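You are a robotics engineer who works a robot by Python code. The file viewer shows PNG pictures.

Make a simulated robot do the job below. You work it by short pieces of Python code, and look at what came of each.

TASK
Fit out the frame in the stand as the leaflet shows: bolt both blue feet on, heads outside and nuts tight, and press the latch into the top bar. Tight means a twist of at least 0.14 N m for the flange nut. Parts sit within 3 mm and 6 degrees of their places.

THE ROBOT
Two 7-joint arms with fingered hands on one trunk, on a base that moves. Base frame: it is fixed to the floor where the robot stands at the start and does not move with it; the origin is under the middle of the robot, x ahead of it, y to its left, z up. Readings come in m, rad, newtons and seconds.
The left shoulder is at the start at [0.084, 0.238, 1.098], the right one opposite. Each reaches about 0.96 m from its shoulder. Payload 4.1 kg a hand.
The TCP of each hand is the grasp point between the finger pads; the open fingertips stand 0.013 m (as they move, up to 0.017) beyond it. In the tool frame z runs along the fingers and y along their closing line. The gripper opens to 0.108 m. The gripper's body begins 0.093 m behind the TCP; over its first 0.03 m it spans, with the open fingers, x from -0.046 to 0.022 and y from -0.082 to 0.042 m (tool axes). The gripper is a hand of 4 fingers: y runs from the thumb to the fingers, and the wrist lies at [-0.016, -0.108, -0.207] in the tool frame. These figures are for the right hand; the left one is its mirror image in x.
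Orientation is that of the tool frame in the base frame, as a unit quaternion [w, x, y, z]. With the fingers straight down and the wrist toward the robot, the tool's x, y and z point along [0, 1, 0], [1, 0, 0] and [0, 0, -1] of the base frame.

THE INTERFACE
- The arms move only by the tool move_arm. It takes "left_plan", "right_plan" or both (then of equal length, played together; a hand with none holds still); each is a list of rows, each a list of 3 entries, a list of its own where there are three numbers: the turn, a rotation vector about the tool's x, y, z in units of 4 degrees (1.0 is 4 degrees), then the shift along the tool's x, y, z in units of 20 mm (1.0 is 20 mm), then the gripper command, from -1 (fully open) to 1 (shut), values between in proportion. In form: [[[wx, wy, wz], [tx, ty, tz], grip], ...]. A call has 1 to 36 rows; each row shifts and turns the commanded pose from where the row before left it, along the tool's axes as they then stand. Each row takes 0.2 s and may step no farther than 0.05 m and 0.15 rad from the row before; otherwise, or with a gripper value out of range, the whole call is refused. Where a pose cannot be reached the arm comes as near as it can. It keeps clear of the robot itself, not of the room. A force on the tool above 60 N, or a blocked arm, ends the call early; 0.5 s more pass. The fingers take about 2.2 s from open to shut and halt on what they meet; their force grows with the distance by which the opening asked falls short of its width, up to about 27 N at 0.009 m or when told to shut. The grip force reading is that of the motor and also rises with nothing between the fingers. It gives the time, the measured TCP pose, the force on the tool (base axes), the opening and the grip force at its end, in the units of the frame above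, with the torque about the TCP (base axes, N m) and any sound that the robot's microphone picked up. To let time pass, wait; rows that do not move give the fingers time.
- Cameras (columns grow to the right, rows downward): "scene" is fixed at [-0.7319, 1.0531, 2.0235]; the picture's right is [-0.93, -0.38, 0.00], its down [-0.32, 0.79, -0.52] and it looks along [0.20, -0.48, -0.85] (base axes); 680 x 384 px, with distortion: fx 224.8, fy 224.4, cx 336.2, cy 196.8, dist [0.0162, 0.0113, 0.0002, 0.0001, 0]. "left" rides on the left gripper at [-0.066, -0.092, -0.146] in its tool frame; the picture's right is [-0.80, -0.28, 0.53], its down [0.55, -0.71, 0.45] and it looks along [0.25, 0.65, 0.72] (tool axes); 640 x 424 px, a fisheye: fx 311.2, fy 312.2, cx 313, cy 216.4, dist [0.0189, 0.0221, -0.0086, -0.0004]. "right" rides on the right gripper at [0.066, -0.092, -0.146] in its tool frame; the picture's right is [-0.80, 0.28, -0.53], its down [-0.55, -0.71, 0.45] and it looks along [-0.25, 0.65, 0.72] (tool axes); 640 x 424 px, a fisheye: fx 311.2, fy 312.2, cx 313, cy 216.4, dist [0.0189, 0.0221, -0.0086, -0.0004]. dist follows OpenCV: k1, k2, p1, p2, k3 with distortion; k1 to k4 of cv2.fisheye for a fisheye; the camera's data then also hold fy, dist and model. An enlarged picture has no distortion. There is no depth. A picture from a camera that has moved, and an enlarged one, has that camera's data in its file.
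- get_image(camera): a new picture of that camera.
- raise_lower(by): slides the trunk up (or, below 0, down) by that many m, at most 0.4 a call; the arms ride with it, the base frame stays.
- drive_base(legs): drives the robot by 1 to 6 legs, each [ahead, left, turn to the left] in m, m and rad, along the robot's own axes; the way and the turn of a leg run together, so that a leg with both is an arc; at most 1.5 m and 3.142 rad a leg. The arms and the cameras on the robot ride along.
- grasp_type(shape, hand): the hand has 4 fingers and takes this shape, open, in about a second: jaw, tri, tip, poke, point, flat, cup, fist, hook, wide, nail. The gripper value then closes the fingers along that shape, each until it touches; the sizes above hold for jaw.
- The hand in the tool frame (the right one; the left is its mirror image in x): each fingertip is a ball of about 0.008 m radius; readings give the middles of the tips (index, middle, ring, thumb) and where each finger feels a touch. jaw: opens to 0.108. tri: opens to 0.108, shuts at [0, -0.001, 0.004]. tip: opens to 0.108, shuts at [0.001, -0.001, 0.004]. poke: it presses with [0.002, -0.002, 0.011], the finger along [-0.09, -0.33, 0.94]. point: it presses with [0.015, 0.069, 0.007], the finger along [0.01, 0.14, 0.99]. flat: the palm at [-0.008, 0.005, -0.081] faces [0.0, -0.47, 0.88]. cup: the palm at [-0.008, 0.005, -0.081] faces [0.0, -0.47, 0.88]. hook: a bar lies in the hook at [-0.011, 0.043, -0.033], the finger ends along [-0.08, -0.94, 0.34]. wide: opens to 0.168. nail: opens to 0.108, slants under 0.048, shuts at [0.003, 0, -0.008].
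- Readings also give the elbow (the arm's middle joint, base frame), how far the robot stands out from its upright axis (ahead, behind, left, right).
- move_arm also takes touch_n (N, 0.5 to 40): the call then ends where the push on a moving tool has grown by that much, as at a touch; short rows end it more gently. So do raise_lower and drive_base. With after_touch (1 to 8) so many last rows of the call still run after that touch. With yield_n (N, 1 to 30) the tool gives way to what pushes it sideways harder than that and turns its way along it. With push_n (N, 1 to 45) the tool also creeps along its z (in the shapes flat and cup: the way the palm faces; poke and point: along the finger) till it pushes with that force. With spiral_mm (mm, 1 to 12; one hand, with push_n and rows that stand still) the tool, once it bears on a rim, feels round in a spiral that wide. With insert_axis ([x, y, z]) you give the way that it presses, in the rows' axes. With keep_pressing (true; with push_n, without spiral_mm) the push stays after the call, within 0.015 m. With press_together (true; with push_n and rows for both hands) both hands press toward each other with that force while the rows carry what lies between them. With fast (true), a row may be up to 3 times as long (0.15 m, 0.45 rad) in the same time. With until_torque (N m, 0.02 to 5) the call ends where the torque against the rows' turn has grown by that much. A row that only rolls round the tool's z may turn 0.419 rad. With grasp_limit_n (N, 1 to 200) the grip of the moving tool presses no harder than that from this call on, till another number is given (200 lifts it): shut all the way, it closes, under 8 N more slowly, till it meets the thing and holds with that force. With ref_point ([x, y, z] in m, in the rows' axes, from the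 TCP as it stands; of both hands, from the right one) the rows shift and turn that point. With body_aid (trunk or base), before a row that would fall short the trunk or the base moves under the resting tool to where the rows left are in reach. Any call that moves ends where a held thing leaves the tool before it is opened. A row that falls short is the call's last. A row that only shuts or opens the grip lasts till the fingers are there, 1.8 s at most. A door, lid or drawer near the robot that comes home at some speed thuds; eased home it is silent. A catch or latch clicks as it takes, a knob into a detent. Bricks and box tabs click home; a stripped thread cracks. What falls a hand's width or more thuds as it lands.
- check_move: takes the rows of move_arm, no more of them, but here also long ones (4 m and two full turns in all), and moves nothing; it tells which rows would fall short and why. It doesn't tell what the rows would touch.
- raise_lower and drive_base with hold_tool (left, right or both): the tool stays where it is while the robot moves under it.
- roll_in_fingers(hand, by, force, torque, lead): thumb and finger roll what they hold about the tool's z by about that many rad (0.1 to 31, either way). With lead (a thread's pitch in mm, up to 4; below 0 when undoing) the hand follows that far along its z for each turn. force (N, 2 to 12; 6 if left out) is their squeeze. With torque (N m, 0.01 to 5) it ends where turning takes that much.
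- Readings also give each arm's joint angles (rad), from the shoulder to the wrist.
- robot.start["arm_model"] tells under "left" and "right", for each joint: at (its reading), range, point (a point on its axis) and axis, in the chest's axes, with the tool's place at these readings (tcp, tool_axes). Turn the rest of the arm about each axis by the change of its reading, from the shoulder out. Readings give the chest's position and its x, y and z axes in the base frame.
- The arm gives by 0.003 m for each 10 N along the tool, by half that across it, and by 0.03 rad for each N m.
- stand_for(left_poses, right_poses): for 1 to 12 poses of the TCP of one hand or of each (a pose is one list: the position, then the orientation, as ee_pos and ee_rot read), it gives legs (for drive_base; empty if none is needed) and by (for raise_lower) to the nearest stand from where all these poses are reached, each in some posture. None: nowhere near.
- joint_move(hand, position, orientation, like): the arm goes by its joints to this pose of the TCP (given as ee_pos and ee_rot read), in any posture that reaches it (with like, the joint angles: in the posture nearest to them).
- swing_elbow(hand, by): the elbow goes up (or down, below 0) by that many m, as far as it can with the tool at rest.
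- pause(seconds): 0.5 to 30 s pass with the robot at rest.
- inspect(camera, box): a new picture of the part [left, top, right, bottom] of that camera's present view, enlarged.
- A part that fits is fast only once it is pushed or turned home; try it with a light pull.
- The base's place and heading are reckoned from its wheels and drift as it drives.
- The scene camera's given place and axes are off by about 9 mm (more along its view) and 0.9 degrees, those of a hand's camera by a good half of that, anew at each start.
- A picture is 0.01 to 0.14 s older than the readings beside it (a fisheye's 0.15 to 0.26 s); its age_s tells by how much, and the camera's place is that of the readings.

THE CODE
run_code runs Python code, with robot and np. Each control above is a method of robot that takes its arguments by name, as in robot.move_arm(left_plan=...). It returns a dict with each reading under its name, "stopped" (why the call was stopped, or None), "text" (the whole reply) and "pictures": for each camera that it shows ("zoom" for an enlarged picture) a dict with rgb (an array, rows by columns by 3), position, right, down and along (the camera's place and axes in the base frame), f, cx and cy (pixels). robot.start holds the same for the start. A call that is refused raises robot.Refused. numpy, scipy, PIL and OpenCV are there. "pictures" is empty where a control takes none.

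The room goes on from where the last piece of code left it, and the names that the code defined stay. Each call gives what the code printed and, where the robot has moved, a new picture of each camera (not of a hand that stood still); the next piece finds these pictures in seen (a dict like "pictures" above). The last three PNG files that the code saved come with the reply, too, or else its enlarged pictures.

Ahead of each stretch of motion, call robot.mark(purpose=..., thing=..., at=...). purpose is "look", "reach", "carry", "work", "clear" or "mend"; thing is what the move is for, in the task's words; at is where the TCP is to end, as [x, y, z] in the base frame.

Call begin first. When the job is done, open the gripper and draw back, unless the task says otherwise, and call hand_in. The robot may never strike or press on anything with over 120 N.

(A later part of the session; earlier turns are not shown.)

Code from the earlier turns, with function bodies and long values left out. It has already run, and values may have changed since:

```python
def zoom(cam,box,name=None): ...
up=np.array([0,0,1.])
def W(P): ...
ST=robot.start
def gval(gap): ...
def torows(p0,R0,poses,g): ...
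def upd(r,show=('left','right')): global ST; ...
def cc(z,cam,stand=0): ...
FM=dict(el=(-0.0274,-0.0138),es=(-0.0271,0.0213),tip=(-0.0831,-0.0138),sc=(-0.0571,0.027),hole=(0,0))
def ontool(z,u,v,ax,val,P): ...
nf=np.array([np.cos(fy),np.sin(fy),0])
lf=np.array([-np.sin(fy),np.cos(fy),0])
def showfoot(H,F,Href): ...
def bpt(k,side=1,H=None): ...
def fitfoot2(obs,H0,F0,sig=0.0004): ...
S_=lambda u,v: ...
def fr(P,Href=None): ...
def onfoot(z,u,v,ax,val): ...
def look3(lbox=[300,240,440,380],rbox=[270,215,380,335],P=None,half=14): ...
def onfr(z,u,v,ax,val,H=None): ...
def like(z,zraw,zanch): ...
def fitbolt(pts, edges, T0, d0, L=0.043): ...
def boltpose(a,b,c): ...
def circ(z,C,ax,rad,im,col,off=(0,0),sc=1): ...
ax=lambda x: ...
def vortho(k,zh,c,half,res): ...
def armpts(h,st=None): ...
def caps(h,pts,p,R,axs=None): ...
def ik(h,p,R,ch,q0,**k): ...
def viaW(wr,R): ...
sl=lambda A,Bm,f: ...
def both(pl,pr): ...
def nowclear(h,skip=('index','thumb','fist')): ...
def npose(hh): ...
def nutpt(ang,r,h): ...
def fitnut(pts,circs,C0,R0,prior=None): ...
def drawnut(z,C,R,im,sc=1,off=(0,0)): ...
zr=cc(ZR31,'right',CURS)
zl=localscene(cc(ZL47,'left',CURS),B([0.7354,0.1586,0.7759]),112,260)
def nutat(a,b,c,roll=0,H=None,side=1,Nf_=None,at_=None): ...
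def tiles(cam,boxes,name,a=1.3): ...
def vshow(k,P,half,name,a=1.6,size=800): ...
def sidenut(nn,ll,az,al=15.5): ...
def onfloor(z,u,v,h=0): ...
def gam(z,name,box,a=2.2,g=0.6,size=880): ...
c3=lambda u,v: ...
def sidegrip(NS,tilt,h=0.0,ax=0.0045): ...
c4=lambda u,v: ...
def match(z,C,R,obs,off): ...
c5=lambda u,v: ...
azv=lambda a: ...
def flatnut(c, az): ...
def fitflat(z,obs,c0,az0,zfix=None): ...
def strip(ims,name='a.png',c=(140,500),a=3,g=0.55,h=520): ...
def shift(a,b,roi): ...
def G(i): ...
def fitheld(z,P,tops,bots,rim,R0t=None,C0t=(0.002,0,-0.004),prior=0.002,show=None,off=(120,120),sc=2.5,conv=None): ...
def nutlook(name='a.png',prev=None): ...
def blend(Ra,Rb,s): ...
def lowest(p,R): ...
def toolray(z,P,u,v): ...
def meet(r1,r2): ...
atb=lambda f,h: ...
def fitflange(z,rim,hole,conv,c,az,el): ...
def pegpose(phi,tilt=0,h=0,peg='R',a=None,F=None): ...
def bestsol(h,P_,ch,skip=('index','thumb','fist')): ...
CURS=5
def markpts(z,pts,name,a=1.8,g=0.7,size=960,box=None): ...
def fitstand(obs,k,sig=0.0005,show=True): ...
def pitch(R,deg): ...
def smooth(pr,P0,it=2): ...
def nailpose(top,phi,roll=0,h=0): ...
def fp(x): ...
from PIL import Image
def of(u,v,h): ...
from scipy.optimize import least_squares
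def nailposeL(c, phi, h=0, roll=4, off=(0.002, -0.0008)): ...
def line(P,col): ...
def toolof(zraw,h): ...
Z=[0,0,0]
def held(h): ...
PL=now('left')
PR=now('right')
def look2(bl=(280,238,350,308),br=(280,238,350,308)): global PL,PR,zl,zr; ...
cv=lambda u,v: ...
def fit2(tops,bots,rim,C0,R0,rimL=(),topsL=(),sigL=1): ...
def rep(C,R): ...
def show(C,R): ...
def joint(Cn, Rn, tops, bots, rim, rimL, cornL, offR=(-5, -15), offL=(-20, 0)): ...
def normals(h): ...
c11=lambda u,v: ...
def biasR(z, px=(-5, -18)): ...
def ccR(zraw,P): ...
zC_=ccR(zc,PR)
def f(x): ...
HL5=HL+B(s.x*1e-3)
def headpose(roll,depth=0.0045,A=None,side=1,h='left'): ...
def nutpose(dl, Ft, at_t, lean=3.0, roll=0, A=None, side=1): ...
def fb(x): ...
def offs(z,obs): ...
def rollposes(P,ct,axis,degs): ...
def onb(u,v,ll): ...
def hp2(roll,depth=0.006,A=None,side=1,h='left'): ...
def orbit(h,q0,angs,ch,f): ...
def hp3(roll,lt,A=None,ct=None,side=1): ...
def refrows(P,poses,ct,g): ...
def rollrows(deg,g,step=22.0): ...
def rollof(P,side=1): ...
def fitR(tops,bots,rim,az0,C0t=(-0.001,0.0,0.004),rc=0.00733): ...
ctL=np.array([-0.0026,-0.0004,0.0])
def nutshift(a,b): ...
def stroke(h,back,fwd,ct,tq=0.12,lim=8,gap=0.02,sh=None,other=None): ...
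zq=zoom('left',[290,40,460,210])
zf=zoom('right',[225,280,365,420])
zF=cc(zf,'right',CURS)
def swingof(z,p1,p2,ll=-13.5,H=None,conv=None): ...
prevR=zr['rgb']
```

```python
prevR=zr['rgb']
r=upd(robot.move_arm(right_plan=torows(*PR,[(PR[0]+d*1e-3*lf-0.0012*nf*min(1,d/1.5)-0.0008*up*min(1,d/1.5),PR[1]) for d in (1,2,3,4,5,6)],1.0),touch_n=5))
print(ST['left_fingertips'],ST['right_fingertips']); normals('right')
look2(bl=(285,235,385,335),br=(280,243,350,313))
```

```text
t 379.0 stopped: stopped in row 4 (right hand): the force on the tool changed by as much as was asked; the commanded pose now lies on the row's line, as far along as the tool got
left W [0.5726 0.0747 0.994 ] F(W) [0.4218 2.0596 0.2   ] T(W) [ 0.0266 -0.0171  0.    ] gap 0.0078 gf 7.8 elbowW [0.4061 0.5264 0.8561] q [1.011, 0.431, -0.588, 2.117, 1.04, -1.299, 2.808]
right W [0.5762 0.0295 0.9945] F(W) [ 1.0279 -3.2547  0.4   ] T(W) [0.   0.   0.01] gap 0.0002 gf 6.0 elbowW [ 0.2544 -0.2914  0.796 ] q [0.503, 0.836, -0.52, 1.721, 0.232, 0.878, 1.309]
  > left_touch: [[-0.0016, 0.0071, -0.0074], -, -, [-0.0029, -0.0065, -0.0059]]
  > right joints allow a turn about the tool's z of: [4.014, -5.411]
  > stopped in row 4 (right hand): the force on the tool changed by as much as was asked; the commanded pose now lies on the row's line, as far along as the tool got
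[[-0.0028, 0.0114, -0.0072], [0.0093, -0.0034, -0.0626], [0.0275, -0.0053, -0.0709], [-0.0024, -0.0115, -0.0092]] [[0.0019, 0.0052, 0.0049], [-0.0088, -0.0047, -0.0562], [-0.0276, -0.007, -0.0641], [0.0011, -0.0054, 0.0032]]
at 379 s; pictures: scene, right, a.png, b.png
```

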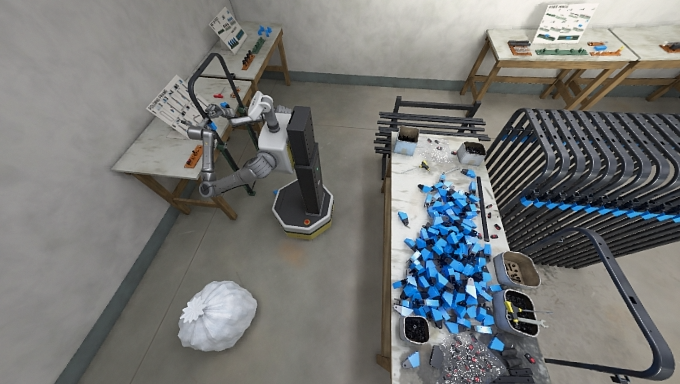

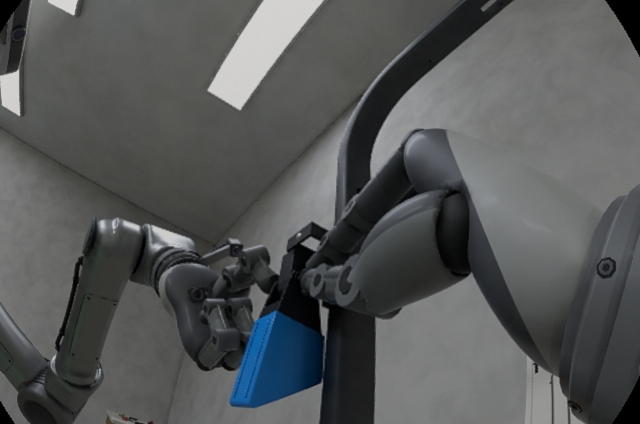

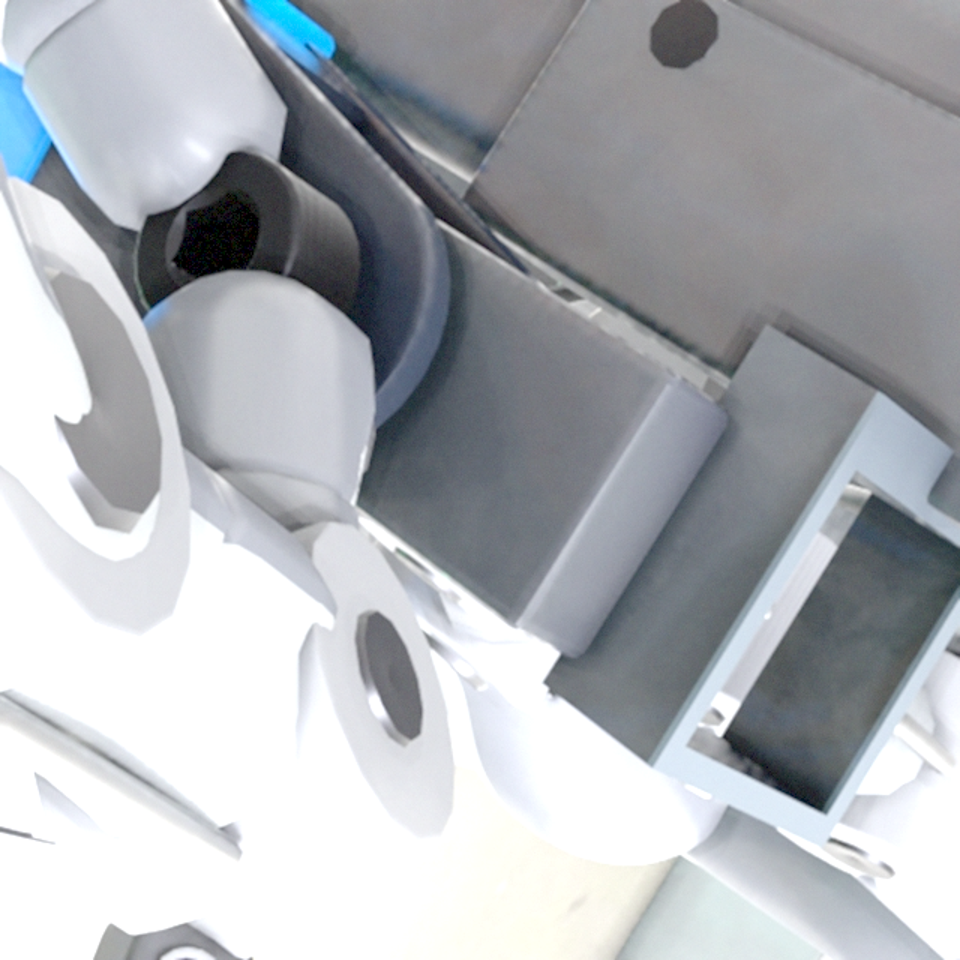

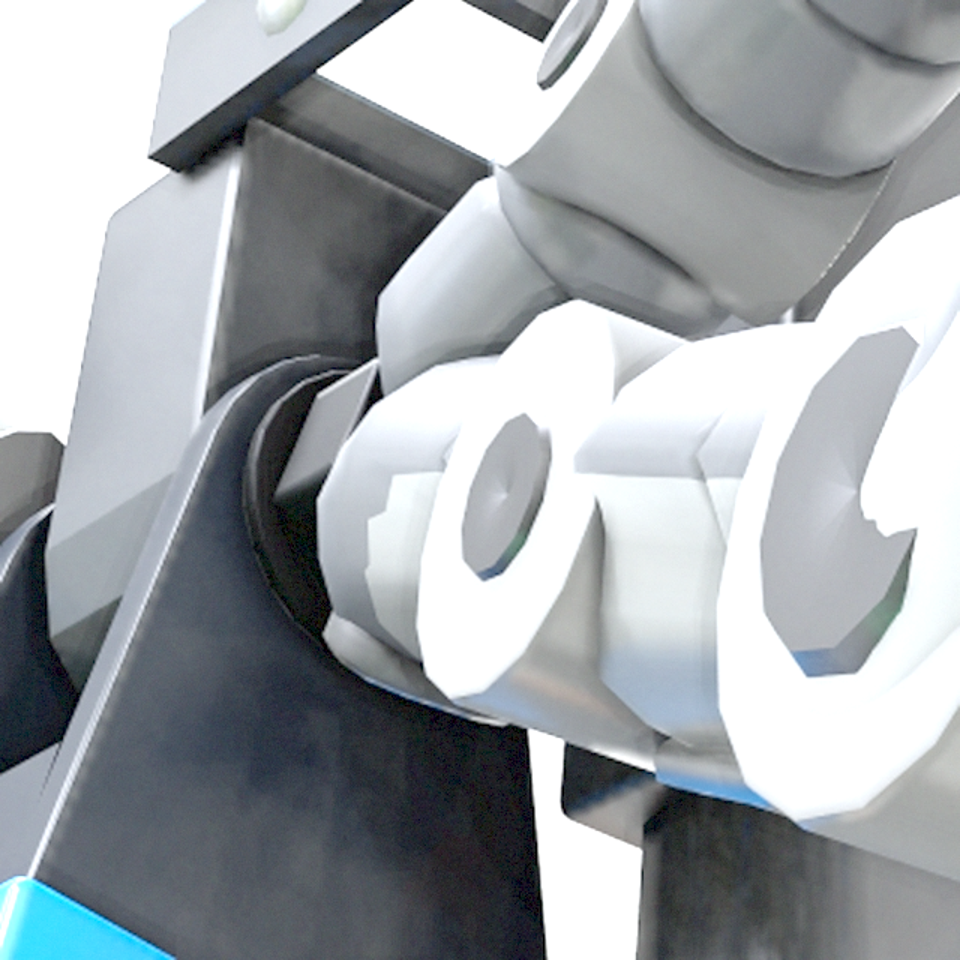

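```python
r=upd(robot.move_arm(right_plan=[[Z,Z,1.0]],grasp_limit_n=14),show=('right',))
print(ST['right_fingertips'])
prevR=zoom('right',(280,243,350,313))['rgb']
r=upd(robot.move_arm(left_plan=rollrows(390,1.0,23.5),ref_point=ctL.tolist(),until_torque=0.12))
print(ST['left_fingertips'],ST['right_fingertips']); normals('right')
look2(bl=(285,235,385,335),br=(280,243,350,313))
print(fr(PL[0],HL5),rollof(PL),W(PL[1][:,2]))
strip([prevR,zr['rgb']],'b.png',c=(140,460),a=5,h=700)
```

```text
t 379.7 stopped: None
right W [0.5762 0.0296 0.9943] F(W) [ 0.1577 -2.6201  0.1   ] T(W) [-0.0122 -0.0072 -0.01  ] gap 0.0002 gf 14.2 elbowW [ 0.2544 -0.2914  0.796 ] q [0.503, 0.836, -0.52, 1.721, 0.232, 0.878, 1.309]
  > left_touch: [[-0.0023, 0.0069, -0.0067], -, -, [-0.0034, -0.006, -0.007]]
  > right joints allow a turn about the tool's z of: [4.014, -5.411]
[[0.0019, 0.0052, 0.0049], [-0.0092, -0.0024, -0.0619], [-0.027, -0.0046, -0.0702], [0.0023, -0.0067, 0.0036]]
t 383.8 stopped: None
left W [0.5736 0.0742 0.9942] F(W) [1.7499 0.7923 4.5   ] T(W) [0.0074 0.0291 0.02  ] gap 0.0051 gf 7.9 elbowW [0.4096 0.5856 0.9171] q [1.112, 0.648, -0.712, 1.892, -2.169, 0.824, -0.768]
right W [0.5759 0.0294 0.9948] F(W) [-0.0874 -3.1768 -0.2   ] T(W) [-0.0268 -0.0241 -0.03  ] gap 0.0002 gf 5.0 elbowW [ 0.2512 -0.2949  0.7961] q [0.504, 0.838, -0.518, 1.723, 0.234, 0.874, 1.312]
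  > left_touch: [[0.0004, 0.0069, -0.0023], -, -, [-0.0001, -0.006, -0.0077]]
  > left joints allow a turn about the tool's z of: [3.316, -6.283]
[[-0.0032, 0.0113, -0.0075], [0.0094, -0.001, -0.0616], [0.0268, -0.0045, -0.0703], [-0.0024, -0.0115, -0.0092]] [[0.0019, 0.0052, 0.0049], [-0.0094, -0.0044, -0.0565], [-0.0272, -0.0073, -0.0652], [0.0007, -0.0061, 0.0031]]
[-1.9 13.7 -2.7] -29.63139196048191 [-0.0147 -0.9999 -0.0042]
at 384 s; pictures: scene, left, a.png, b.png
```

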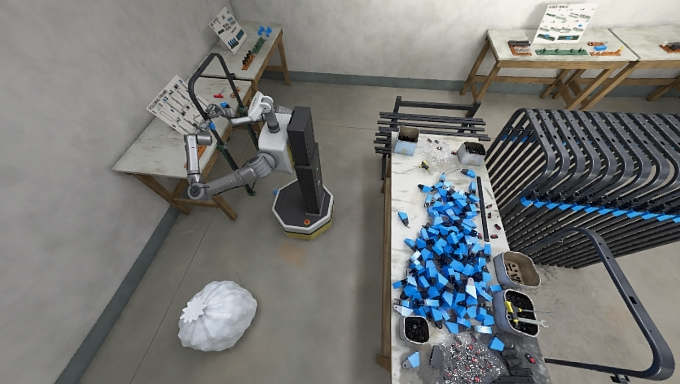

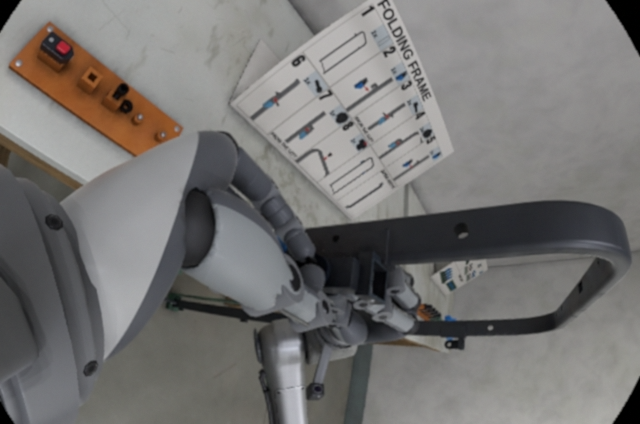

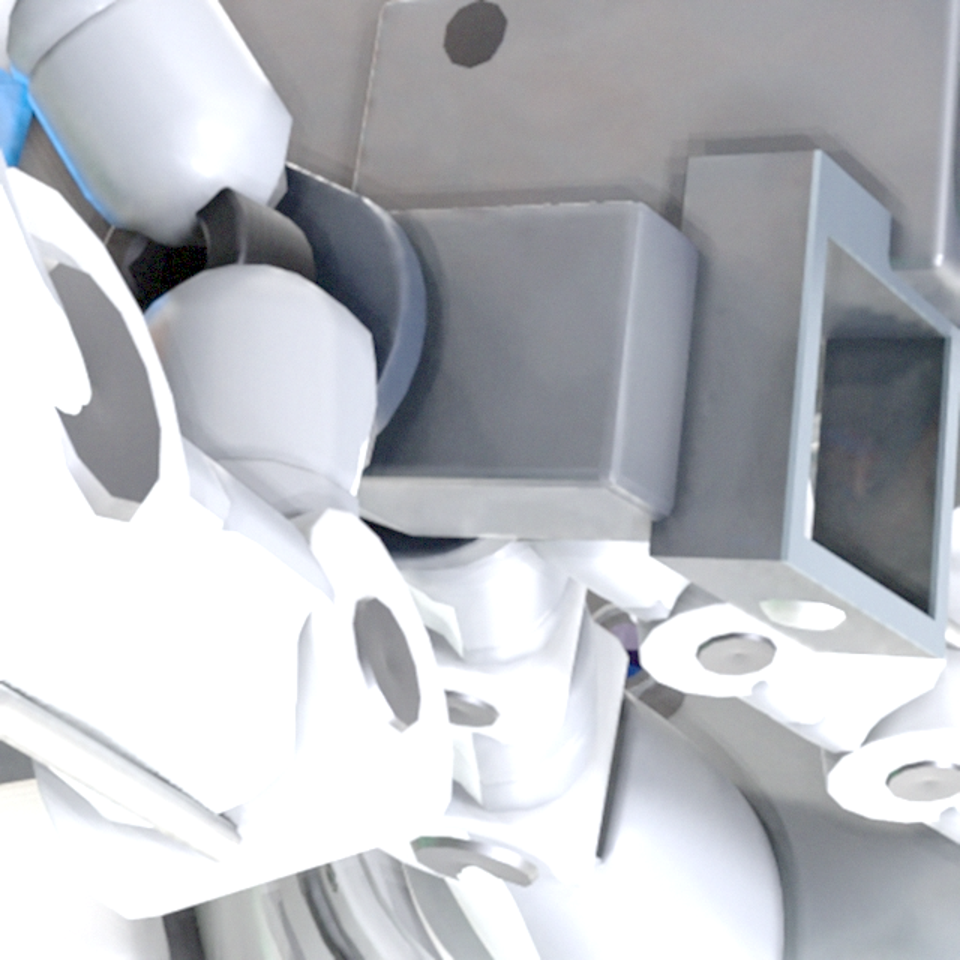

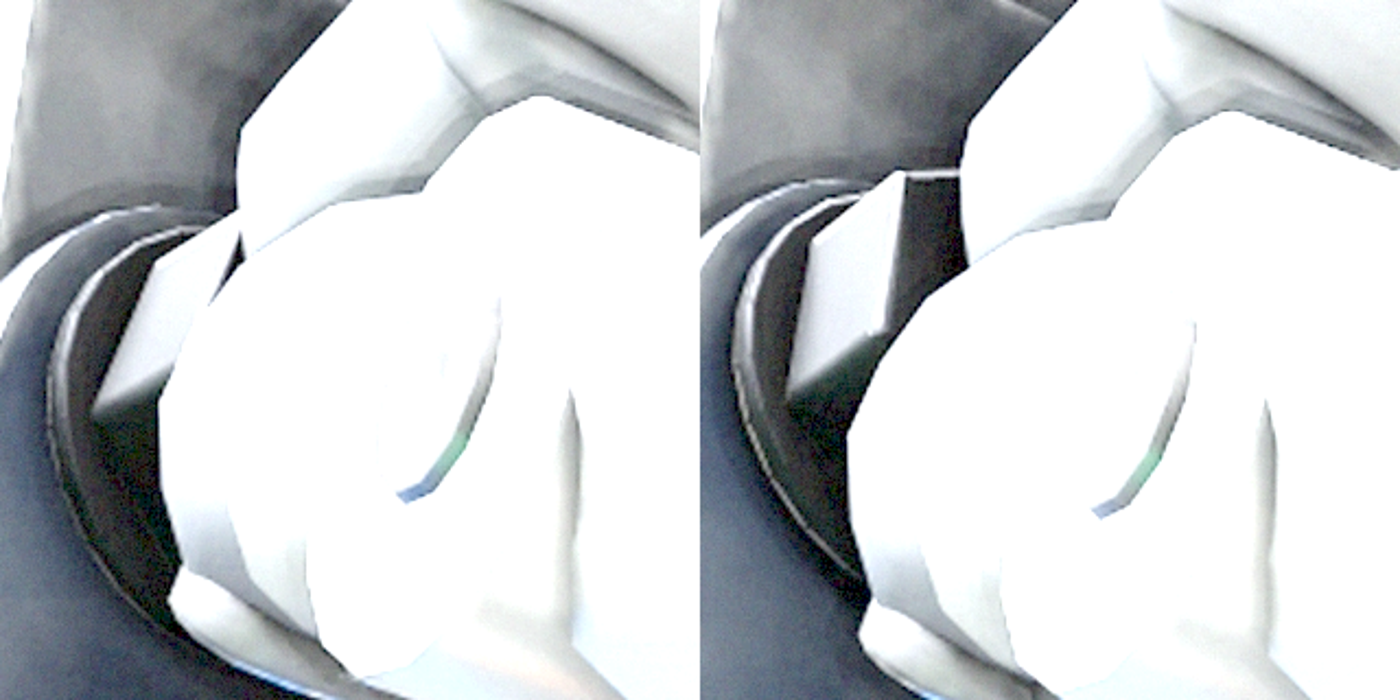

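```python
rows=[[Z,Z,gval(0.02)]]+rollrows(-390,gval(0.02),23.5)+[[Z,[0.0,0,-0.004/0.02],gval(0.02)]]
r=upd(robot.move_arm(left_plan=rows,ref_point=ctL.tolist()),show=('left',))
look2(bl=(270,225,370,325),br=(280,243,350,313))
zLc=cc(zl,'left',CURS)
```

```text
t 390.0 stopped: None
left W [0.5726 0.0783 0.9957] F(W) [-0.2185 -0.0475 -0.4   ] T(W) [-0.0072  0.0122  0.03  ] gap 0.0202 gf 0.1 elbowW [0.4068 0.5271 0.8564] q [1.011, 0.436, -0.578, 2.124, 1.047, -1.306, 2.81]
  > left joints allow a turn about the tool's z of: [6.283, -0.698]
at 390 s; pictures: scene, left, a.png, b.png
```

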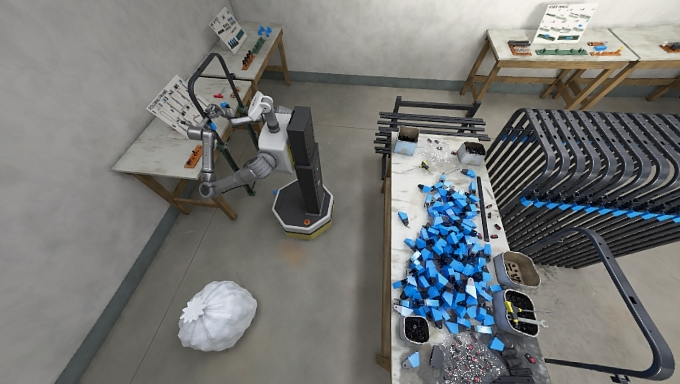

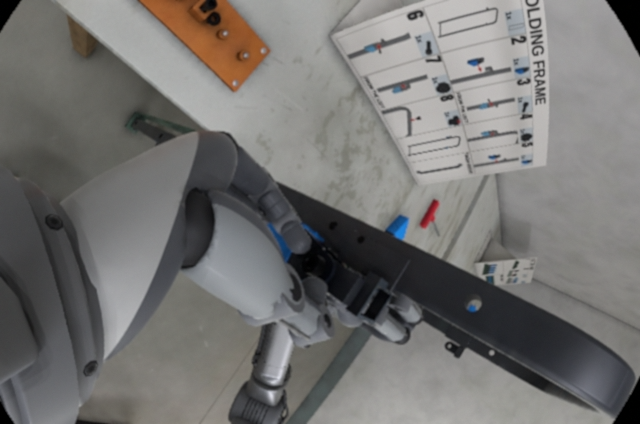

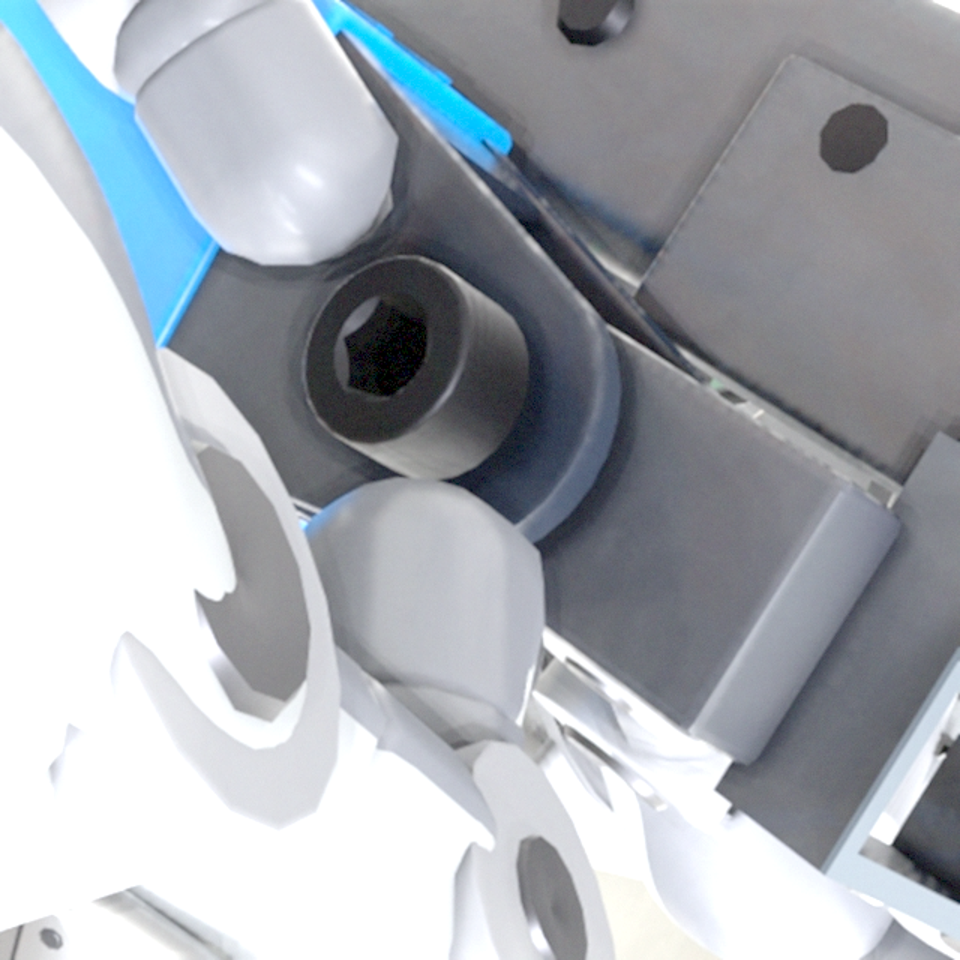

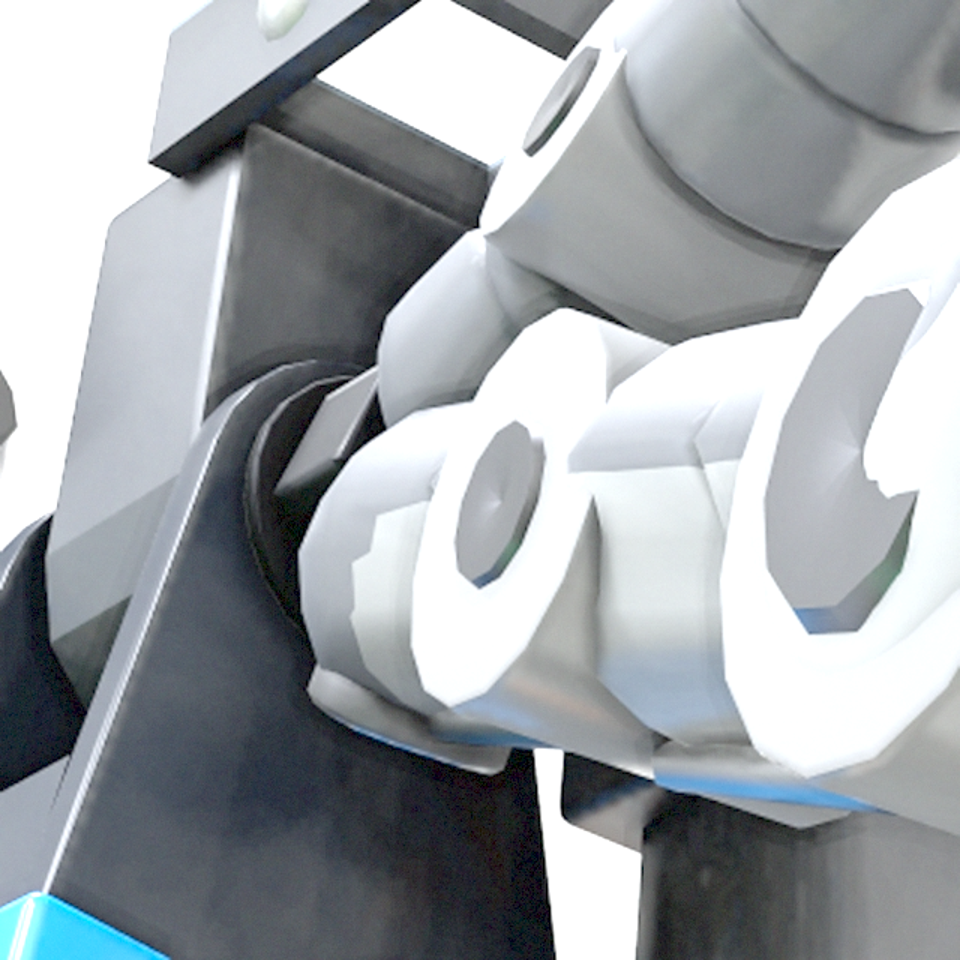

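```python
oL=offs(zLc,{'kb':(845,485),'kf':(693,735),'a':(825,872),'ab':(718,788),'sh':(853,138)})
for ll in (20,21,22,23,24): print(onfr(zLc,*cv(383-oL[0],348-oL[1]),1,ll,HL5))
def circfit(z,pts,ll,r,o=(0,0),H=None):
    H=HL5 if H is None else H
    X=np.array([onfr(z,*cv(u-o[0],v-o[1]),1,ll,H) for u,v in pts])
    s=least_squares(lambda x:np.hypot(X[:,0]-x[0],X[:,2]-x[1])-r,[0,0]); return s.x.round(1),s.fun.round(1)
for ll in (11.6,12.9): print('outer ear',ll,circfit(zLc,[(585,300),(603,350),(600,420),(560,490),(520,522)],ll,10.0,oL))
zR=cc(zr,'right',CURS); oR=offs(zR,{'ab':(148,160),'kf':(108,222)})
for ll in (-13.2,-12): print('flange',ll,circfit(zR,[(246,490),(255,440),(290,395),(330,377),(258,570),(300,632)],ll-0.4,8.55,oR))
print('head in tool',[(ontool(zLc,*cv(383,348),2,zt,PL)*1000).round(1) for zt in (-0.004,-0.005,-0.006)])
```

```text
[[-3.0, -24.0], [0.0, -15.0], [-6.0, -14.0], [-7.0, -20.0], [-4.0, -17.0]]
[ 0.0908 20.     -5.178 ]
[ 0.1234 21.     -4.3665]
[ 0.1559 22.     -3.555 ]
[ 0.1885 23.     -2.7435]
[ 0.221 24.    -1.932]
outer ear 11.6 (array([ 0.8, -2.4]), array([ 0.1, -0.1,  0. ,  0. , -0. ]))
outer ear 12.9 (array([ 0.8, -1.5]), array([ 0. , -0.1,  0.1,  0. , -0. ]))
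[[-36.0, -8.0], [-33.0, -8.0]]
flange -13.2 (array([-1. , -2.7]), array([-0.1, -0. , -0.1,  0.1,  0.2, -0. ]))
flange -12 (array([-0.3, -1.9]), array([-0.1, -0.1, -0.1,  0.2,  0.2,  0. ]))
head in tool [array([-2.9,  2.7, -4. ]), array([-3.3,  2. , -5. ]), array([-3.8,  1.3, -6. ])]
at 390 s; pictures: none, as the robot has not moved
```

```python
s_=lambda x,y,z:[x/20,y/20,z/20]
r=upd(robot.move_arm(right_plan=[[Z,s_(0.6,-0.6,-1.5),gval(0.012)],[Z,Z,gval(0.012)],[Z,s_(0,0,2),gval(0.012)],[Z,s_(0,0,1.5),gval(0.012)]],grasp_limit_n=8),show=('right',))
print(ST['right_fingertips'])
look2(bl=(270,225,370,325),br=(280,243,350,313))
```

```text
t 391.4 stopped: None
right W [0.5746 0.0328 0.9934] F(W) [-0.5814  0.1482  0.4   ] T(W) [ 0.0097 -0.0025 -0.03  ] gap 0.0097 gf 0.1 elbowW [ 0.2537 -0.2905  0.7946] q [0.504, 0.833, -0.518, 1.728, 0.232, 0.869, 1.309]
  > right joints allow a turn about the tool's z of: [4.014, -5.411]
[[0.0016, 0.0126, 0.0055], [-0.009, -0.0036, -0.0513], [-0.0266, -0.0081, -0.0598], [-0.0006, -0.0143, 0.0029]]
at 392 s; pictures: scene, right, a.png, b.png
```

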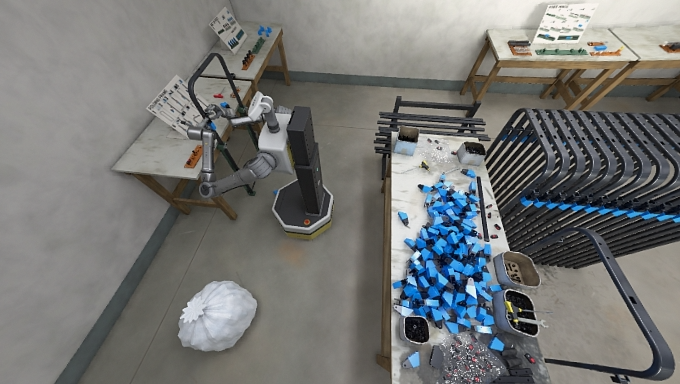

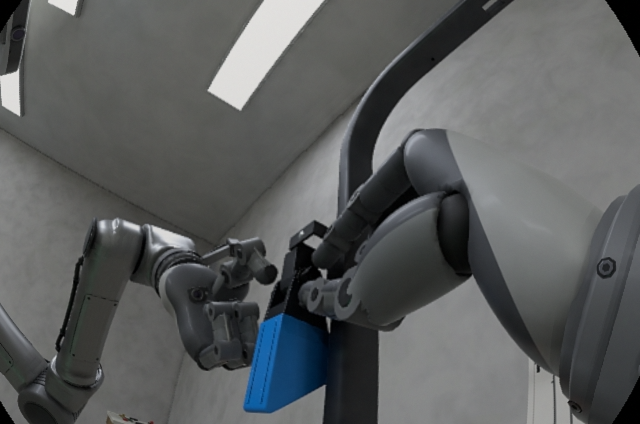

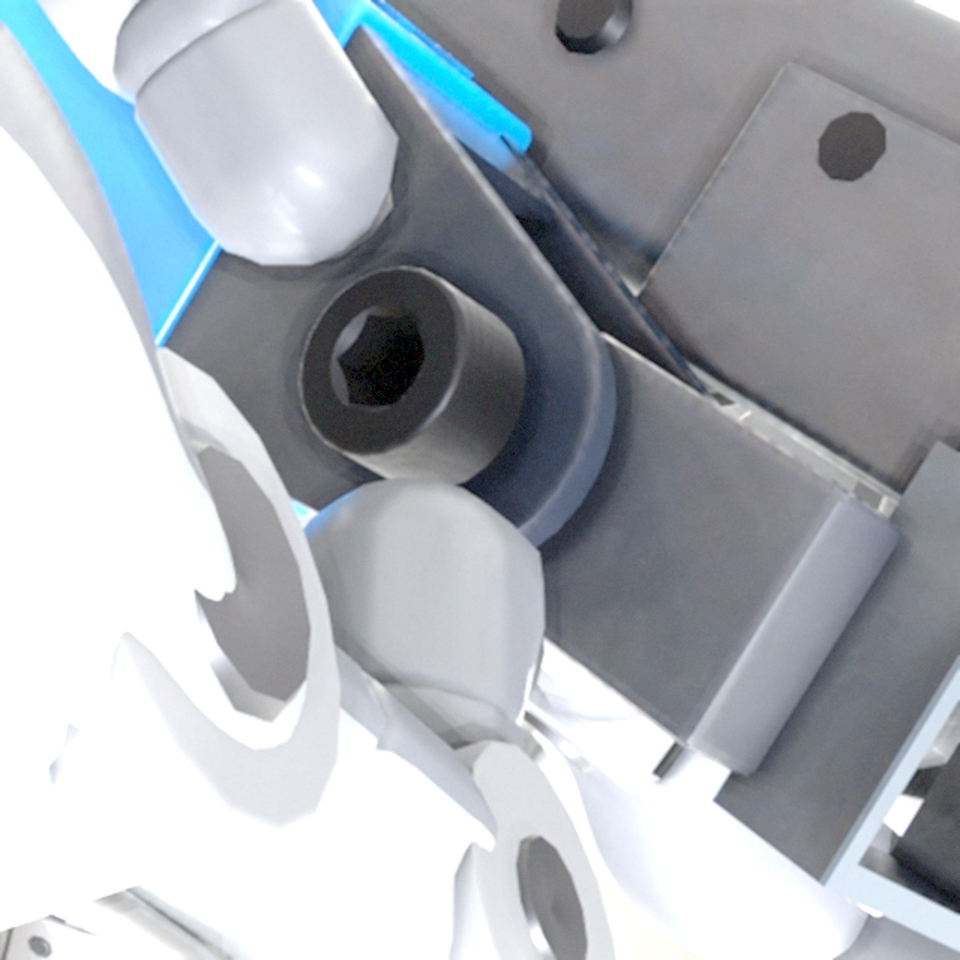

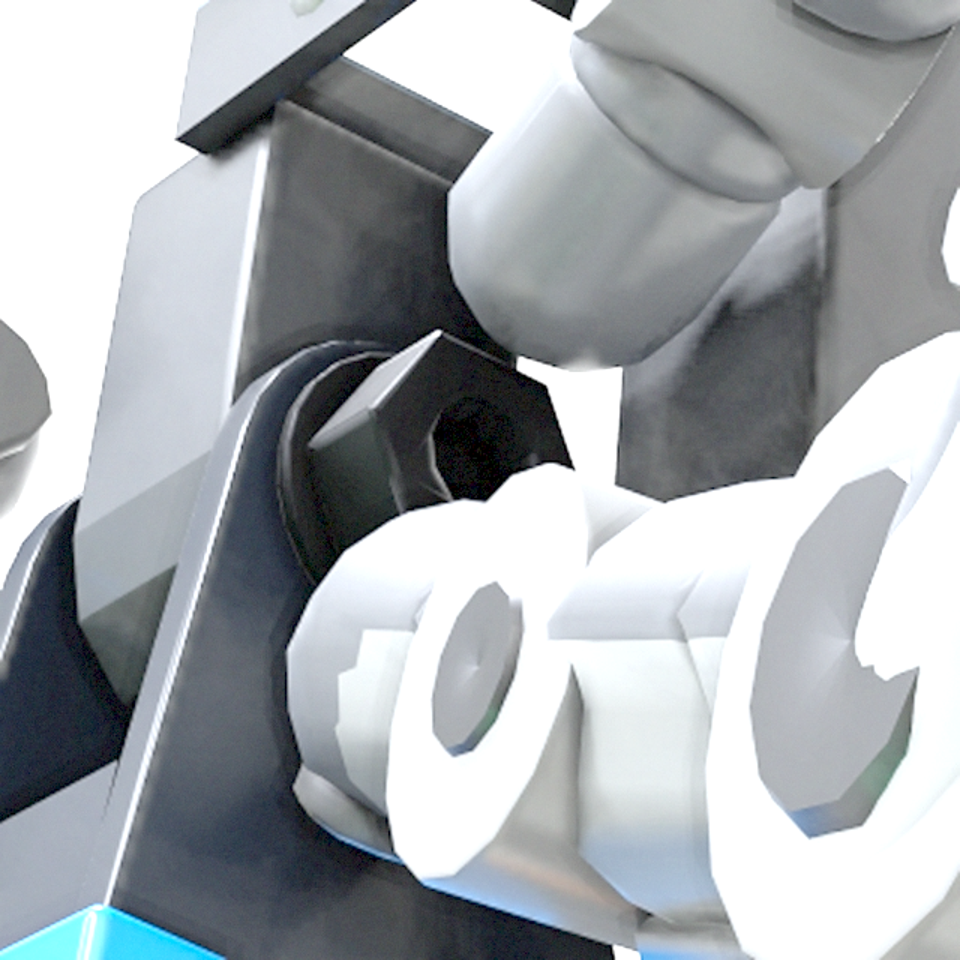

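```python
zR=cc(zr,'right',CURS)
Cn5,Rn5=fitR([(440,331),(547,385),(372,410)],[(311,447)],[(278,470),(295,400),(340,360),(300,560)],50,C0t=(-0.001,0.001,0.006)); rep(Cn5,Rn5)
r=upd(robot.move_arm(right_plan=[[Z,s_(0,0,1),gval(0.012)]]*7,touch_n=4),show=('right',))
print(ST['right_fingertips']); normals('right')
look2(bl=(270,225,370,325),br=(280,243,350,313))
```

```text
res [ 0.4 -0.  -0.2  0.2 -0.1  0.1 -0.1  0.   0.1 -1.2  0.6 -0.4  0.5  0.2 -0.3  0.7 -0.9  0.4  0.2 -0.1  0.   0.2]
R hex end [1.5 1.  7.6] flange [ 1.9  0.5 14.4] axis [ 0.063 -0.074  0.995] corner az 51.1
L hex end [-2.5 -0.4 38. ] flange [-2.5 -0.5 31.2] axis [-0.005 -0.016 -1.   ] corner az 29.2
W axis [0.006 1.    0.017] hex end [0.592  0.0315 0.9954]
t 393.2 stopped: stopped in row 6 (right hand): the force on the tool changed by as much as was asked; the commanded pose now lies on the row's line, as far along as the tool got
right W [0.5763 0.0351 0.993 ] F(W) [-0.3933 -1.1381 -0.3   ] T(W) [ 0.0072 -0.0122  0.04  ] gap 0.0114 gf 0.0 elbowW [ 0.2521 -0.2921  0.7936] q [0.506, 0.829, -0.52, 1.728, 0.232, 0.866, 1.307]
  > right_touch: [[0.001, 0.0174, 0.0022], -, -, -]
  > right joints allow a turn about the tool's z of: [4.014, -5.411]
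  > stopped in row 6 (right hand): the force on the tool changed by as much as was asked; the commanded pose now lies on the row's line, as far along as the tool got
[[0.0007, 0.0133, 0.0044], [-0.009, -0.0036, -0.0513], [-0.0266, -0.0081, -0.0598], [0.0002, -0.0149, 0.0039]]
right 0 [ 0.3  4.1 -2.2] axial tilt -28.0 side 4.0
at 393 s; pictures: scene, a.png, b.png
```

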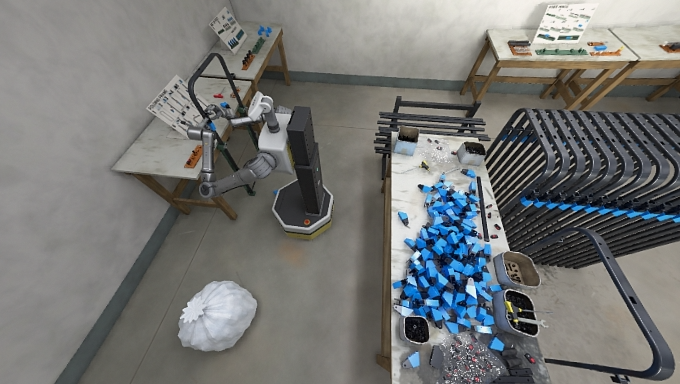

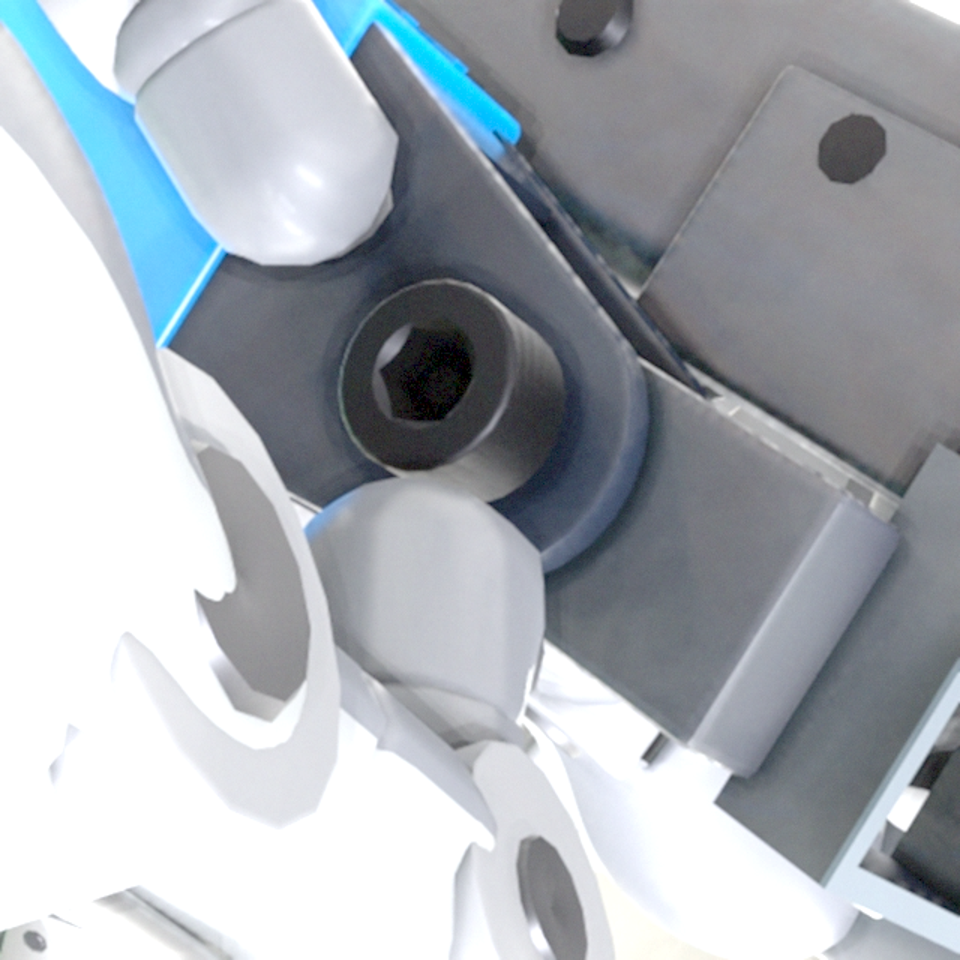

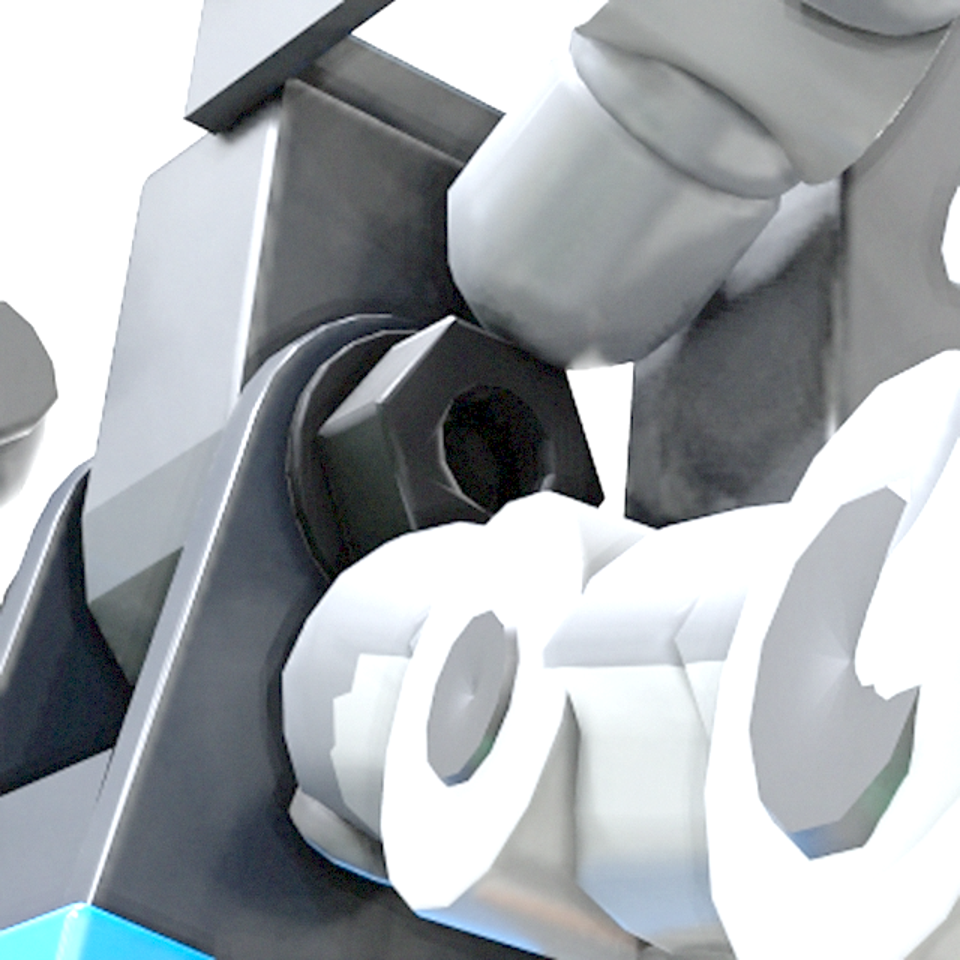

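```python
r=upd(robot.move_arm(right_plan=[[Z,s_(0.4,0,0.5),gval(0.003)],[Z,s_(0.4,0,0.7),gval(0.003)],[Z,Z,gval(0.003)],[Z,Z,gval(0.003)]],grasp_limit_n=8),show=('right',))
print(ST['right_fingertips'],W(ST['right_mean force'])); normals('right')
look2(bl=(270,225,370,325),br=(280,243,350,313))
```

```text
t 394.7 stopped: None
right W [0.5749 0.0335 0.9936] F(W) [ 1.4041 -5.8274  0.    ] T(W) [ 0.0095 -0.0437  0.01  ] gap 0.0112 gf 8.2 elbowW [ 0.2521 -0.2921  0.7936] q [0.506, 0.831, -0.52, 1.73, 0.232, 0.864, 1.307]
  > right_touch: [[0.0021, 0.0059, 0.0079], -, -, [0.0026, -0.0029, 0.0063]]
  > right joints allow a turn about the tool's z of: [4.014, -5.411]
[[0.0019, 0.0071, 0.002], [-0.0091, -0.0028, -0.0621], [-0.0274, -0.0067, -0.0703], [0.0017, -0.0063, 0.0002]] [ 0.2905 -5.3784  0.23  ]
right 0 [ 0.2 -1.2  5.9] axial tilt 79.0 side 9.0
right 3 [0.9 3.4 6.1] axial tilt 61.0 side 15.0
at 395 s; pictures: scene, a.png, b.png
```

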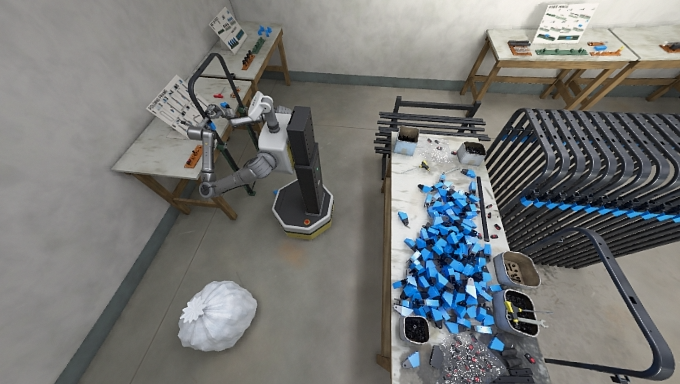

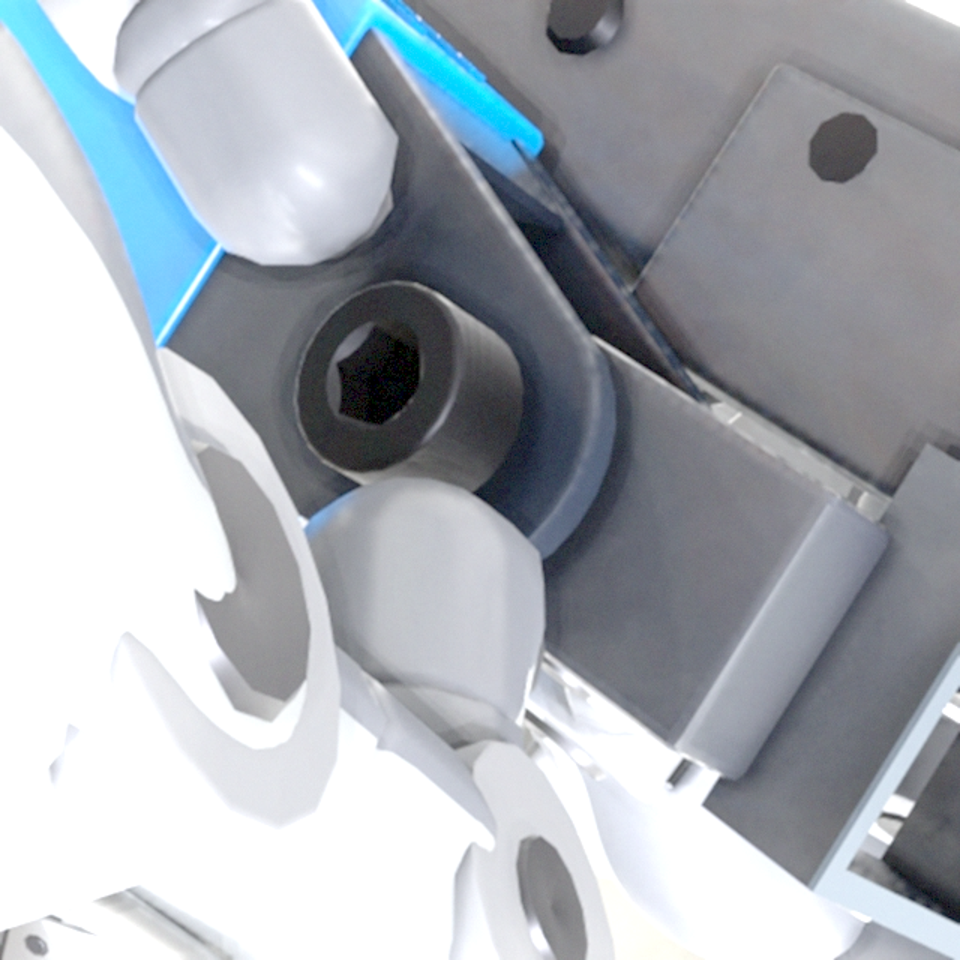

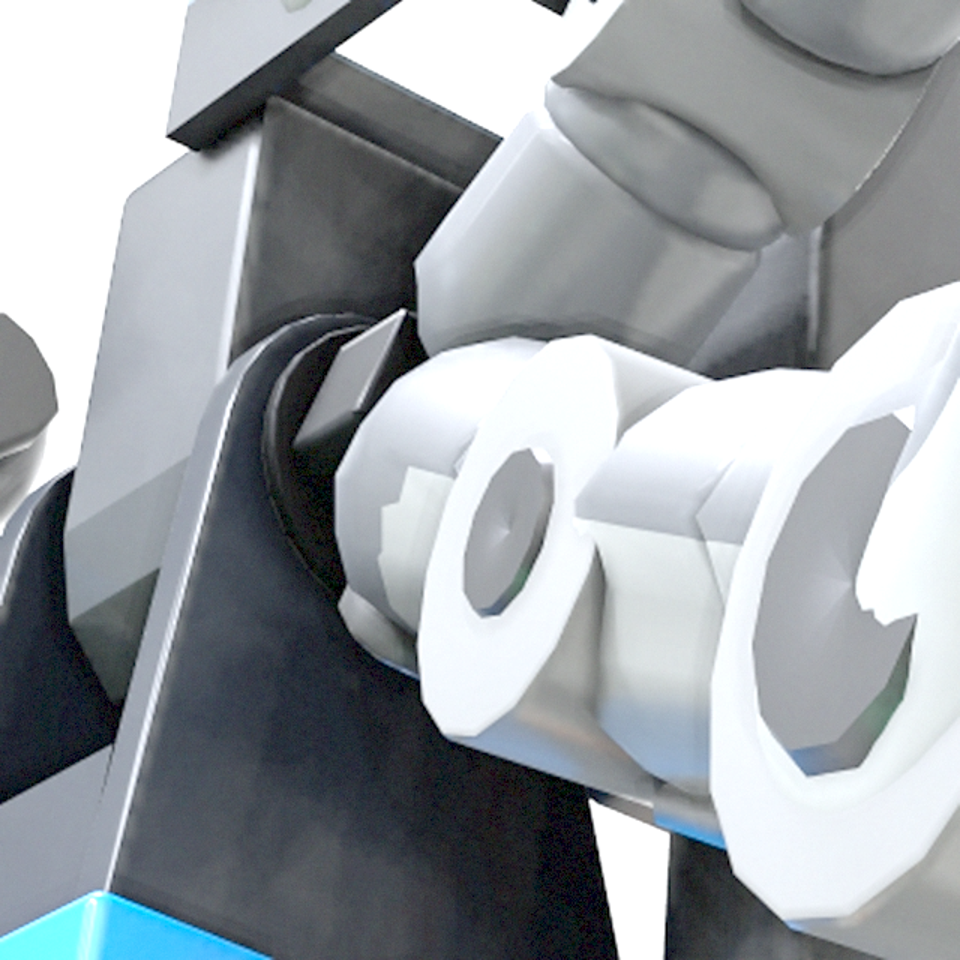

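```python
print('head in tool',[(ontool(cc(zl,'left',CURS),*cv(375,376),2,zt,PL)*1000).round(1) for zt in (-0.004,-0.005,-0.006,-0.007)])
r=upd(robot.move_arm(right_plan=[[Z,s_(0.15,0,1.5),gval(0.003)]]*3+[[Z,Z,gval(0.003)]]*2),show=('right',))
print(ST['right_fingertips'],W(ST['right_mean force'])); normals('right')
look2(bl=(270,225,370,325),br=(280,243,350,313))
```

```text
head in tool [array([-1.7,  1.3, -4. ]), array([-2.1,  0.6, -5. ]), array([-2.6, -0.1, -6. ]), array([-3. , -0.8, -7. ])]
t 396.0 stopped: None
right W [0.5749 0.034  0.994 ] F(W) [  0.2072 -12.9525  -0.4   ] T(W) [-0.0365 -0.0217  0.    ] gap 0.0116 gf 8.4 elbowW [ 0.2521 -0.2921  0.7936] q [0.508, 0.829, -0.52, 1.733, 0.232, 0.857, 1.306]
  > right_touch: [[0.0019, 0.0048, 0.0071], -, -, [0.0021, -0.0036, 0.0056]]
  > right joints allow a turn about the tool's z of: [4.014, -5.411]
[[0.0019, 0.0071, 0.002], [-0.0088, -0.0021, -0.0635], [-0.0278, -0.0049, -0.0712], [0.0017, -0.0063, 0.0002]] [  0.434  -12.6698   0.14  ]
right 0 [ 0.  -2.3  5.1] axial tilt 66.0 side 0.0
right 3 [0.4 2.7 5.4] axial tilt 63.0 side 8.0
at 396 s; pictures: scene, a.png, b.png
```

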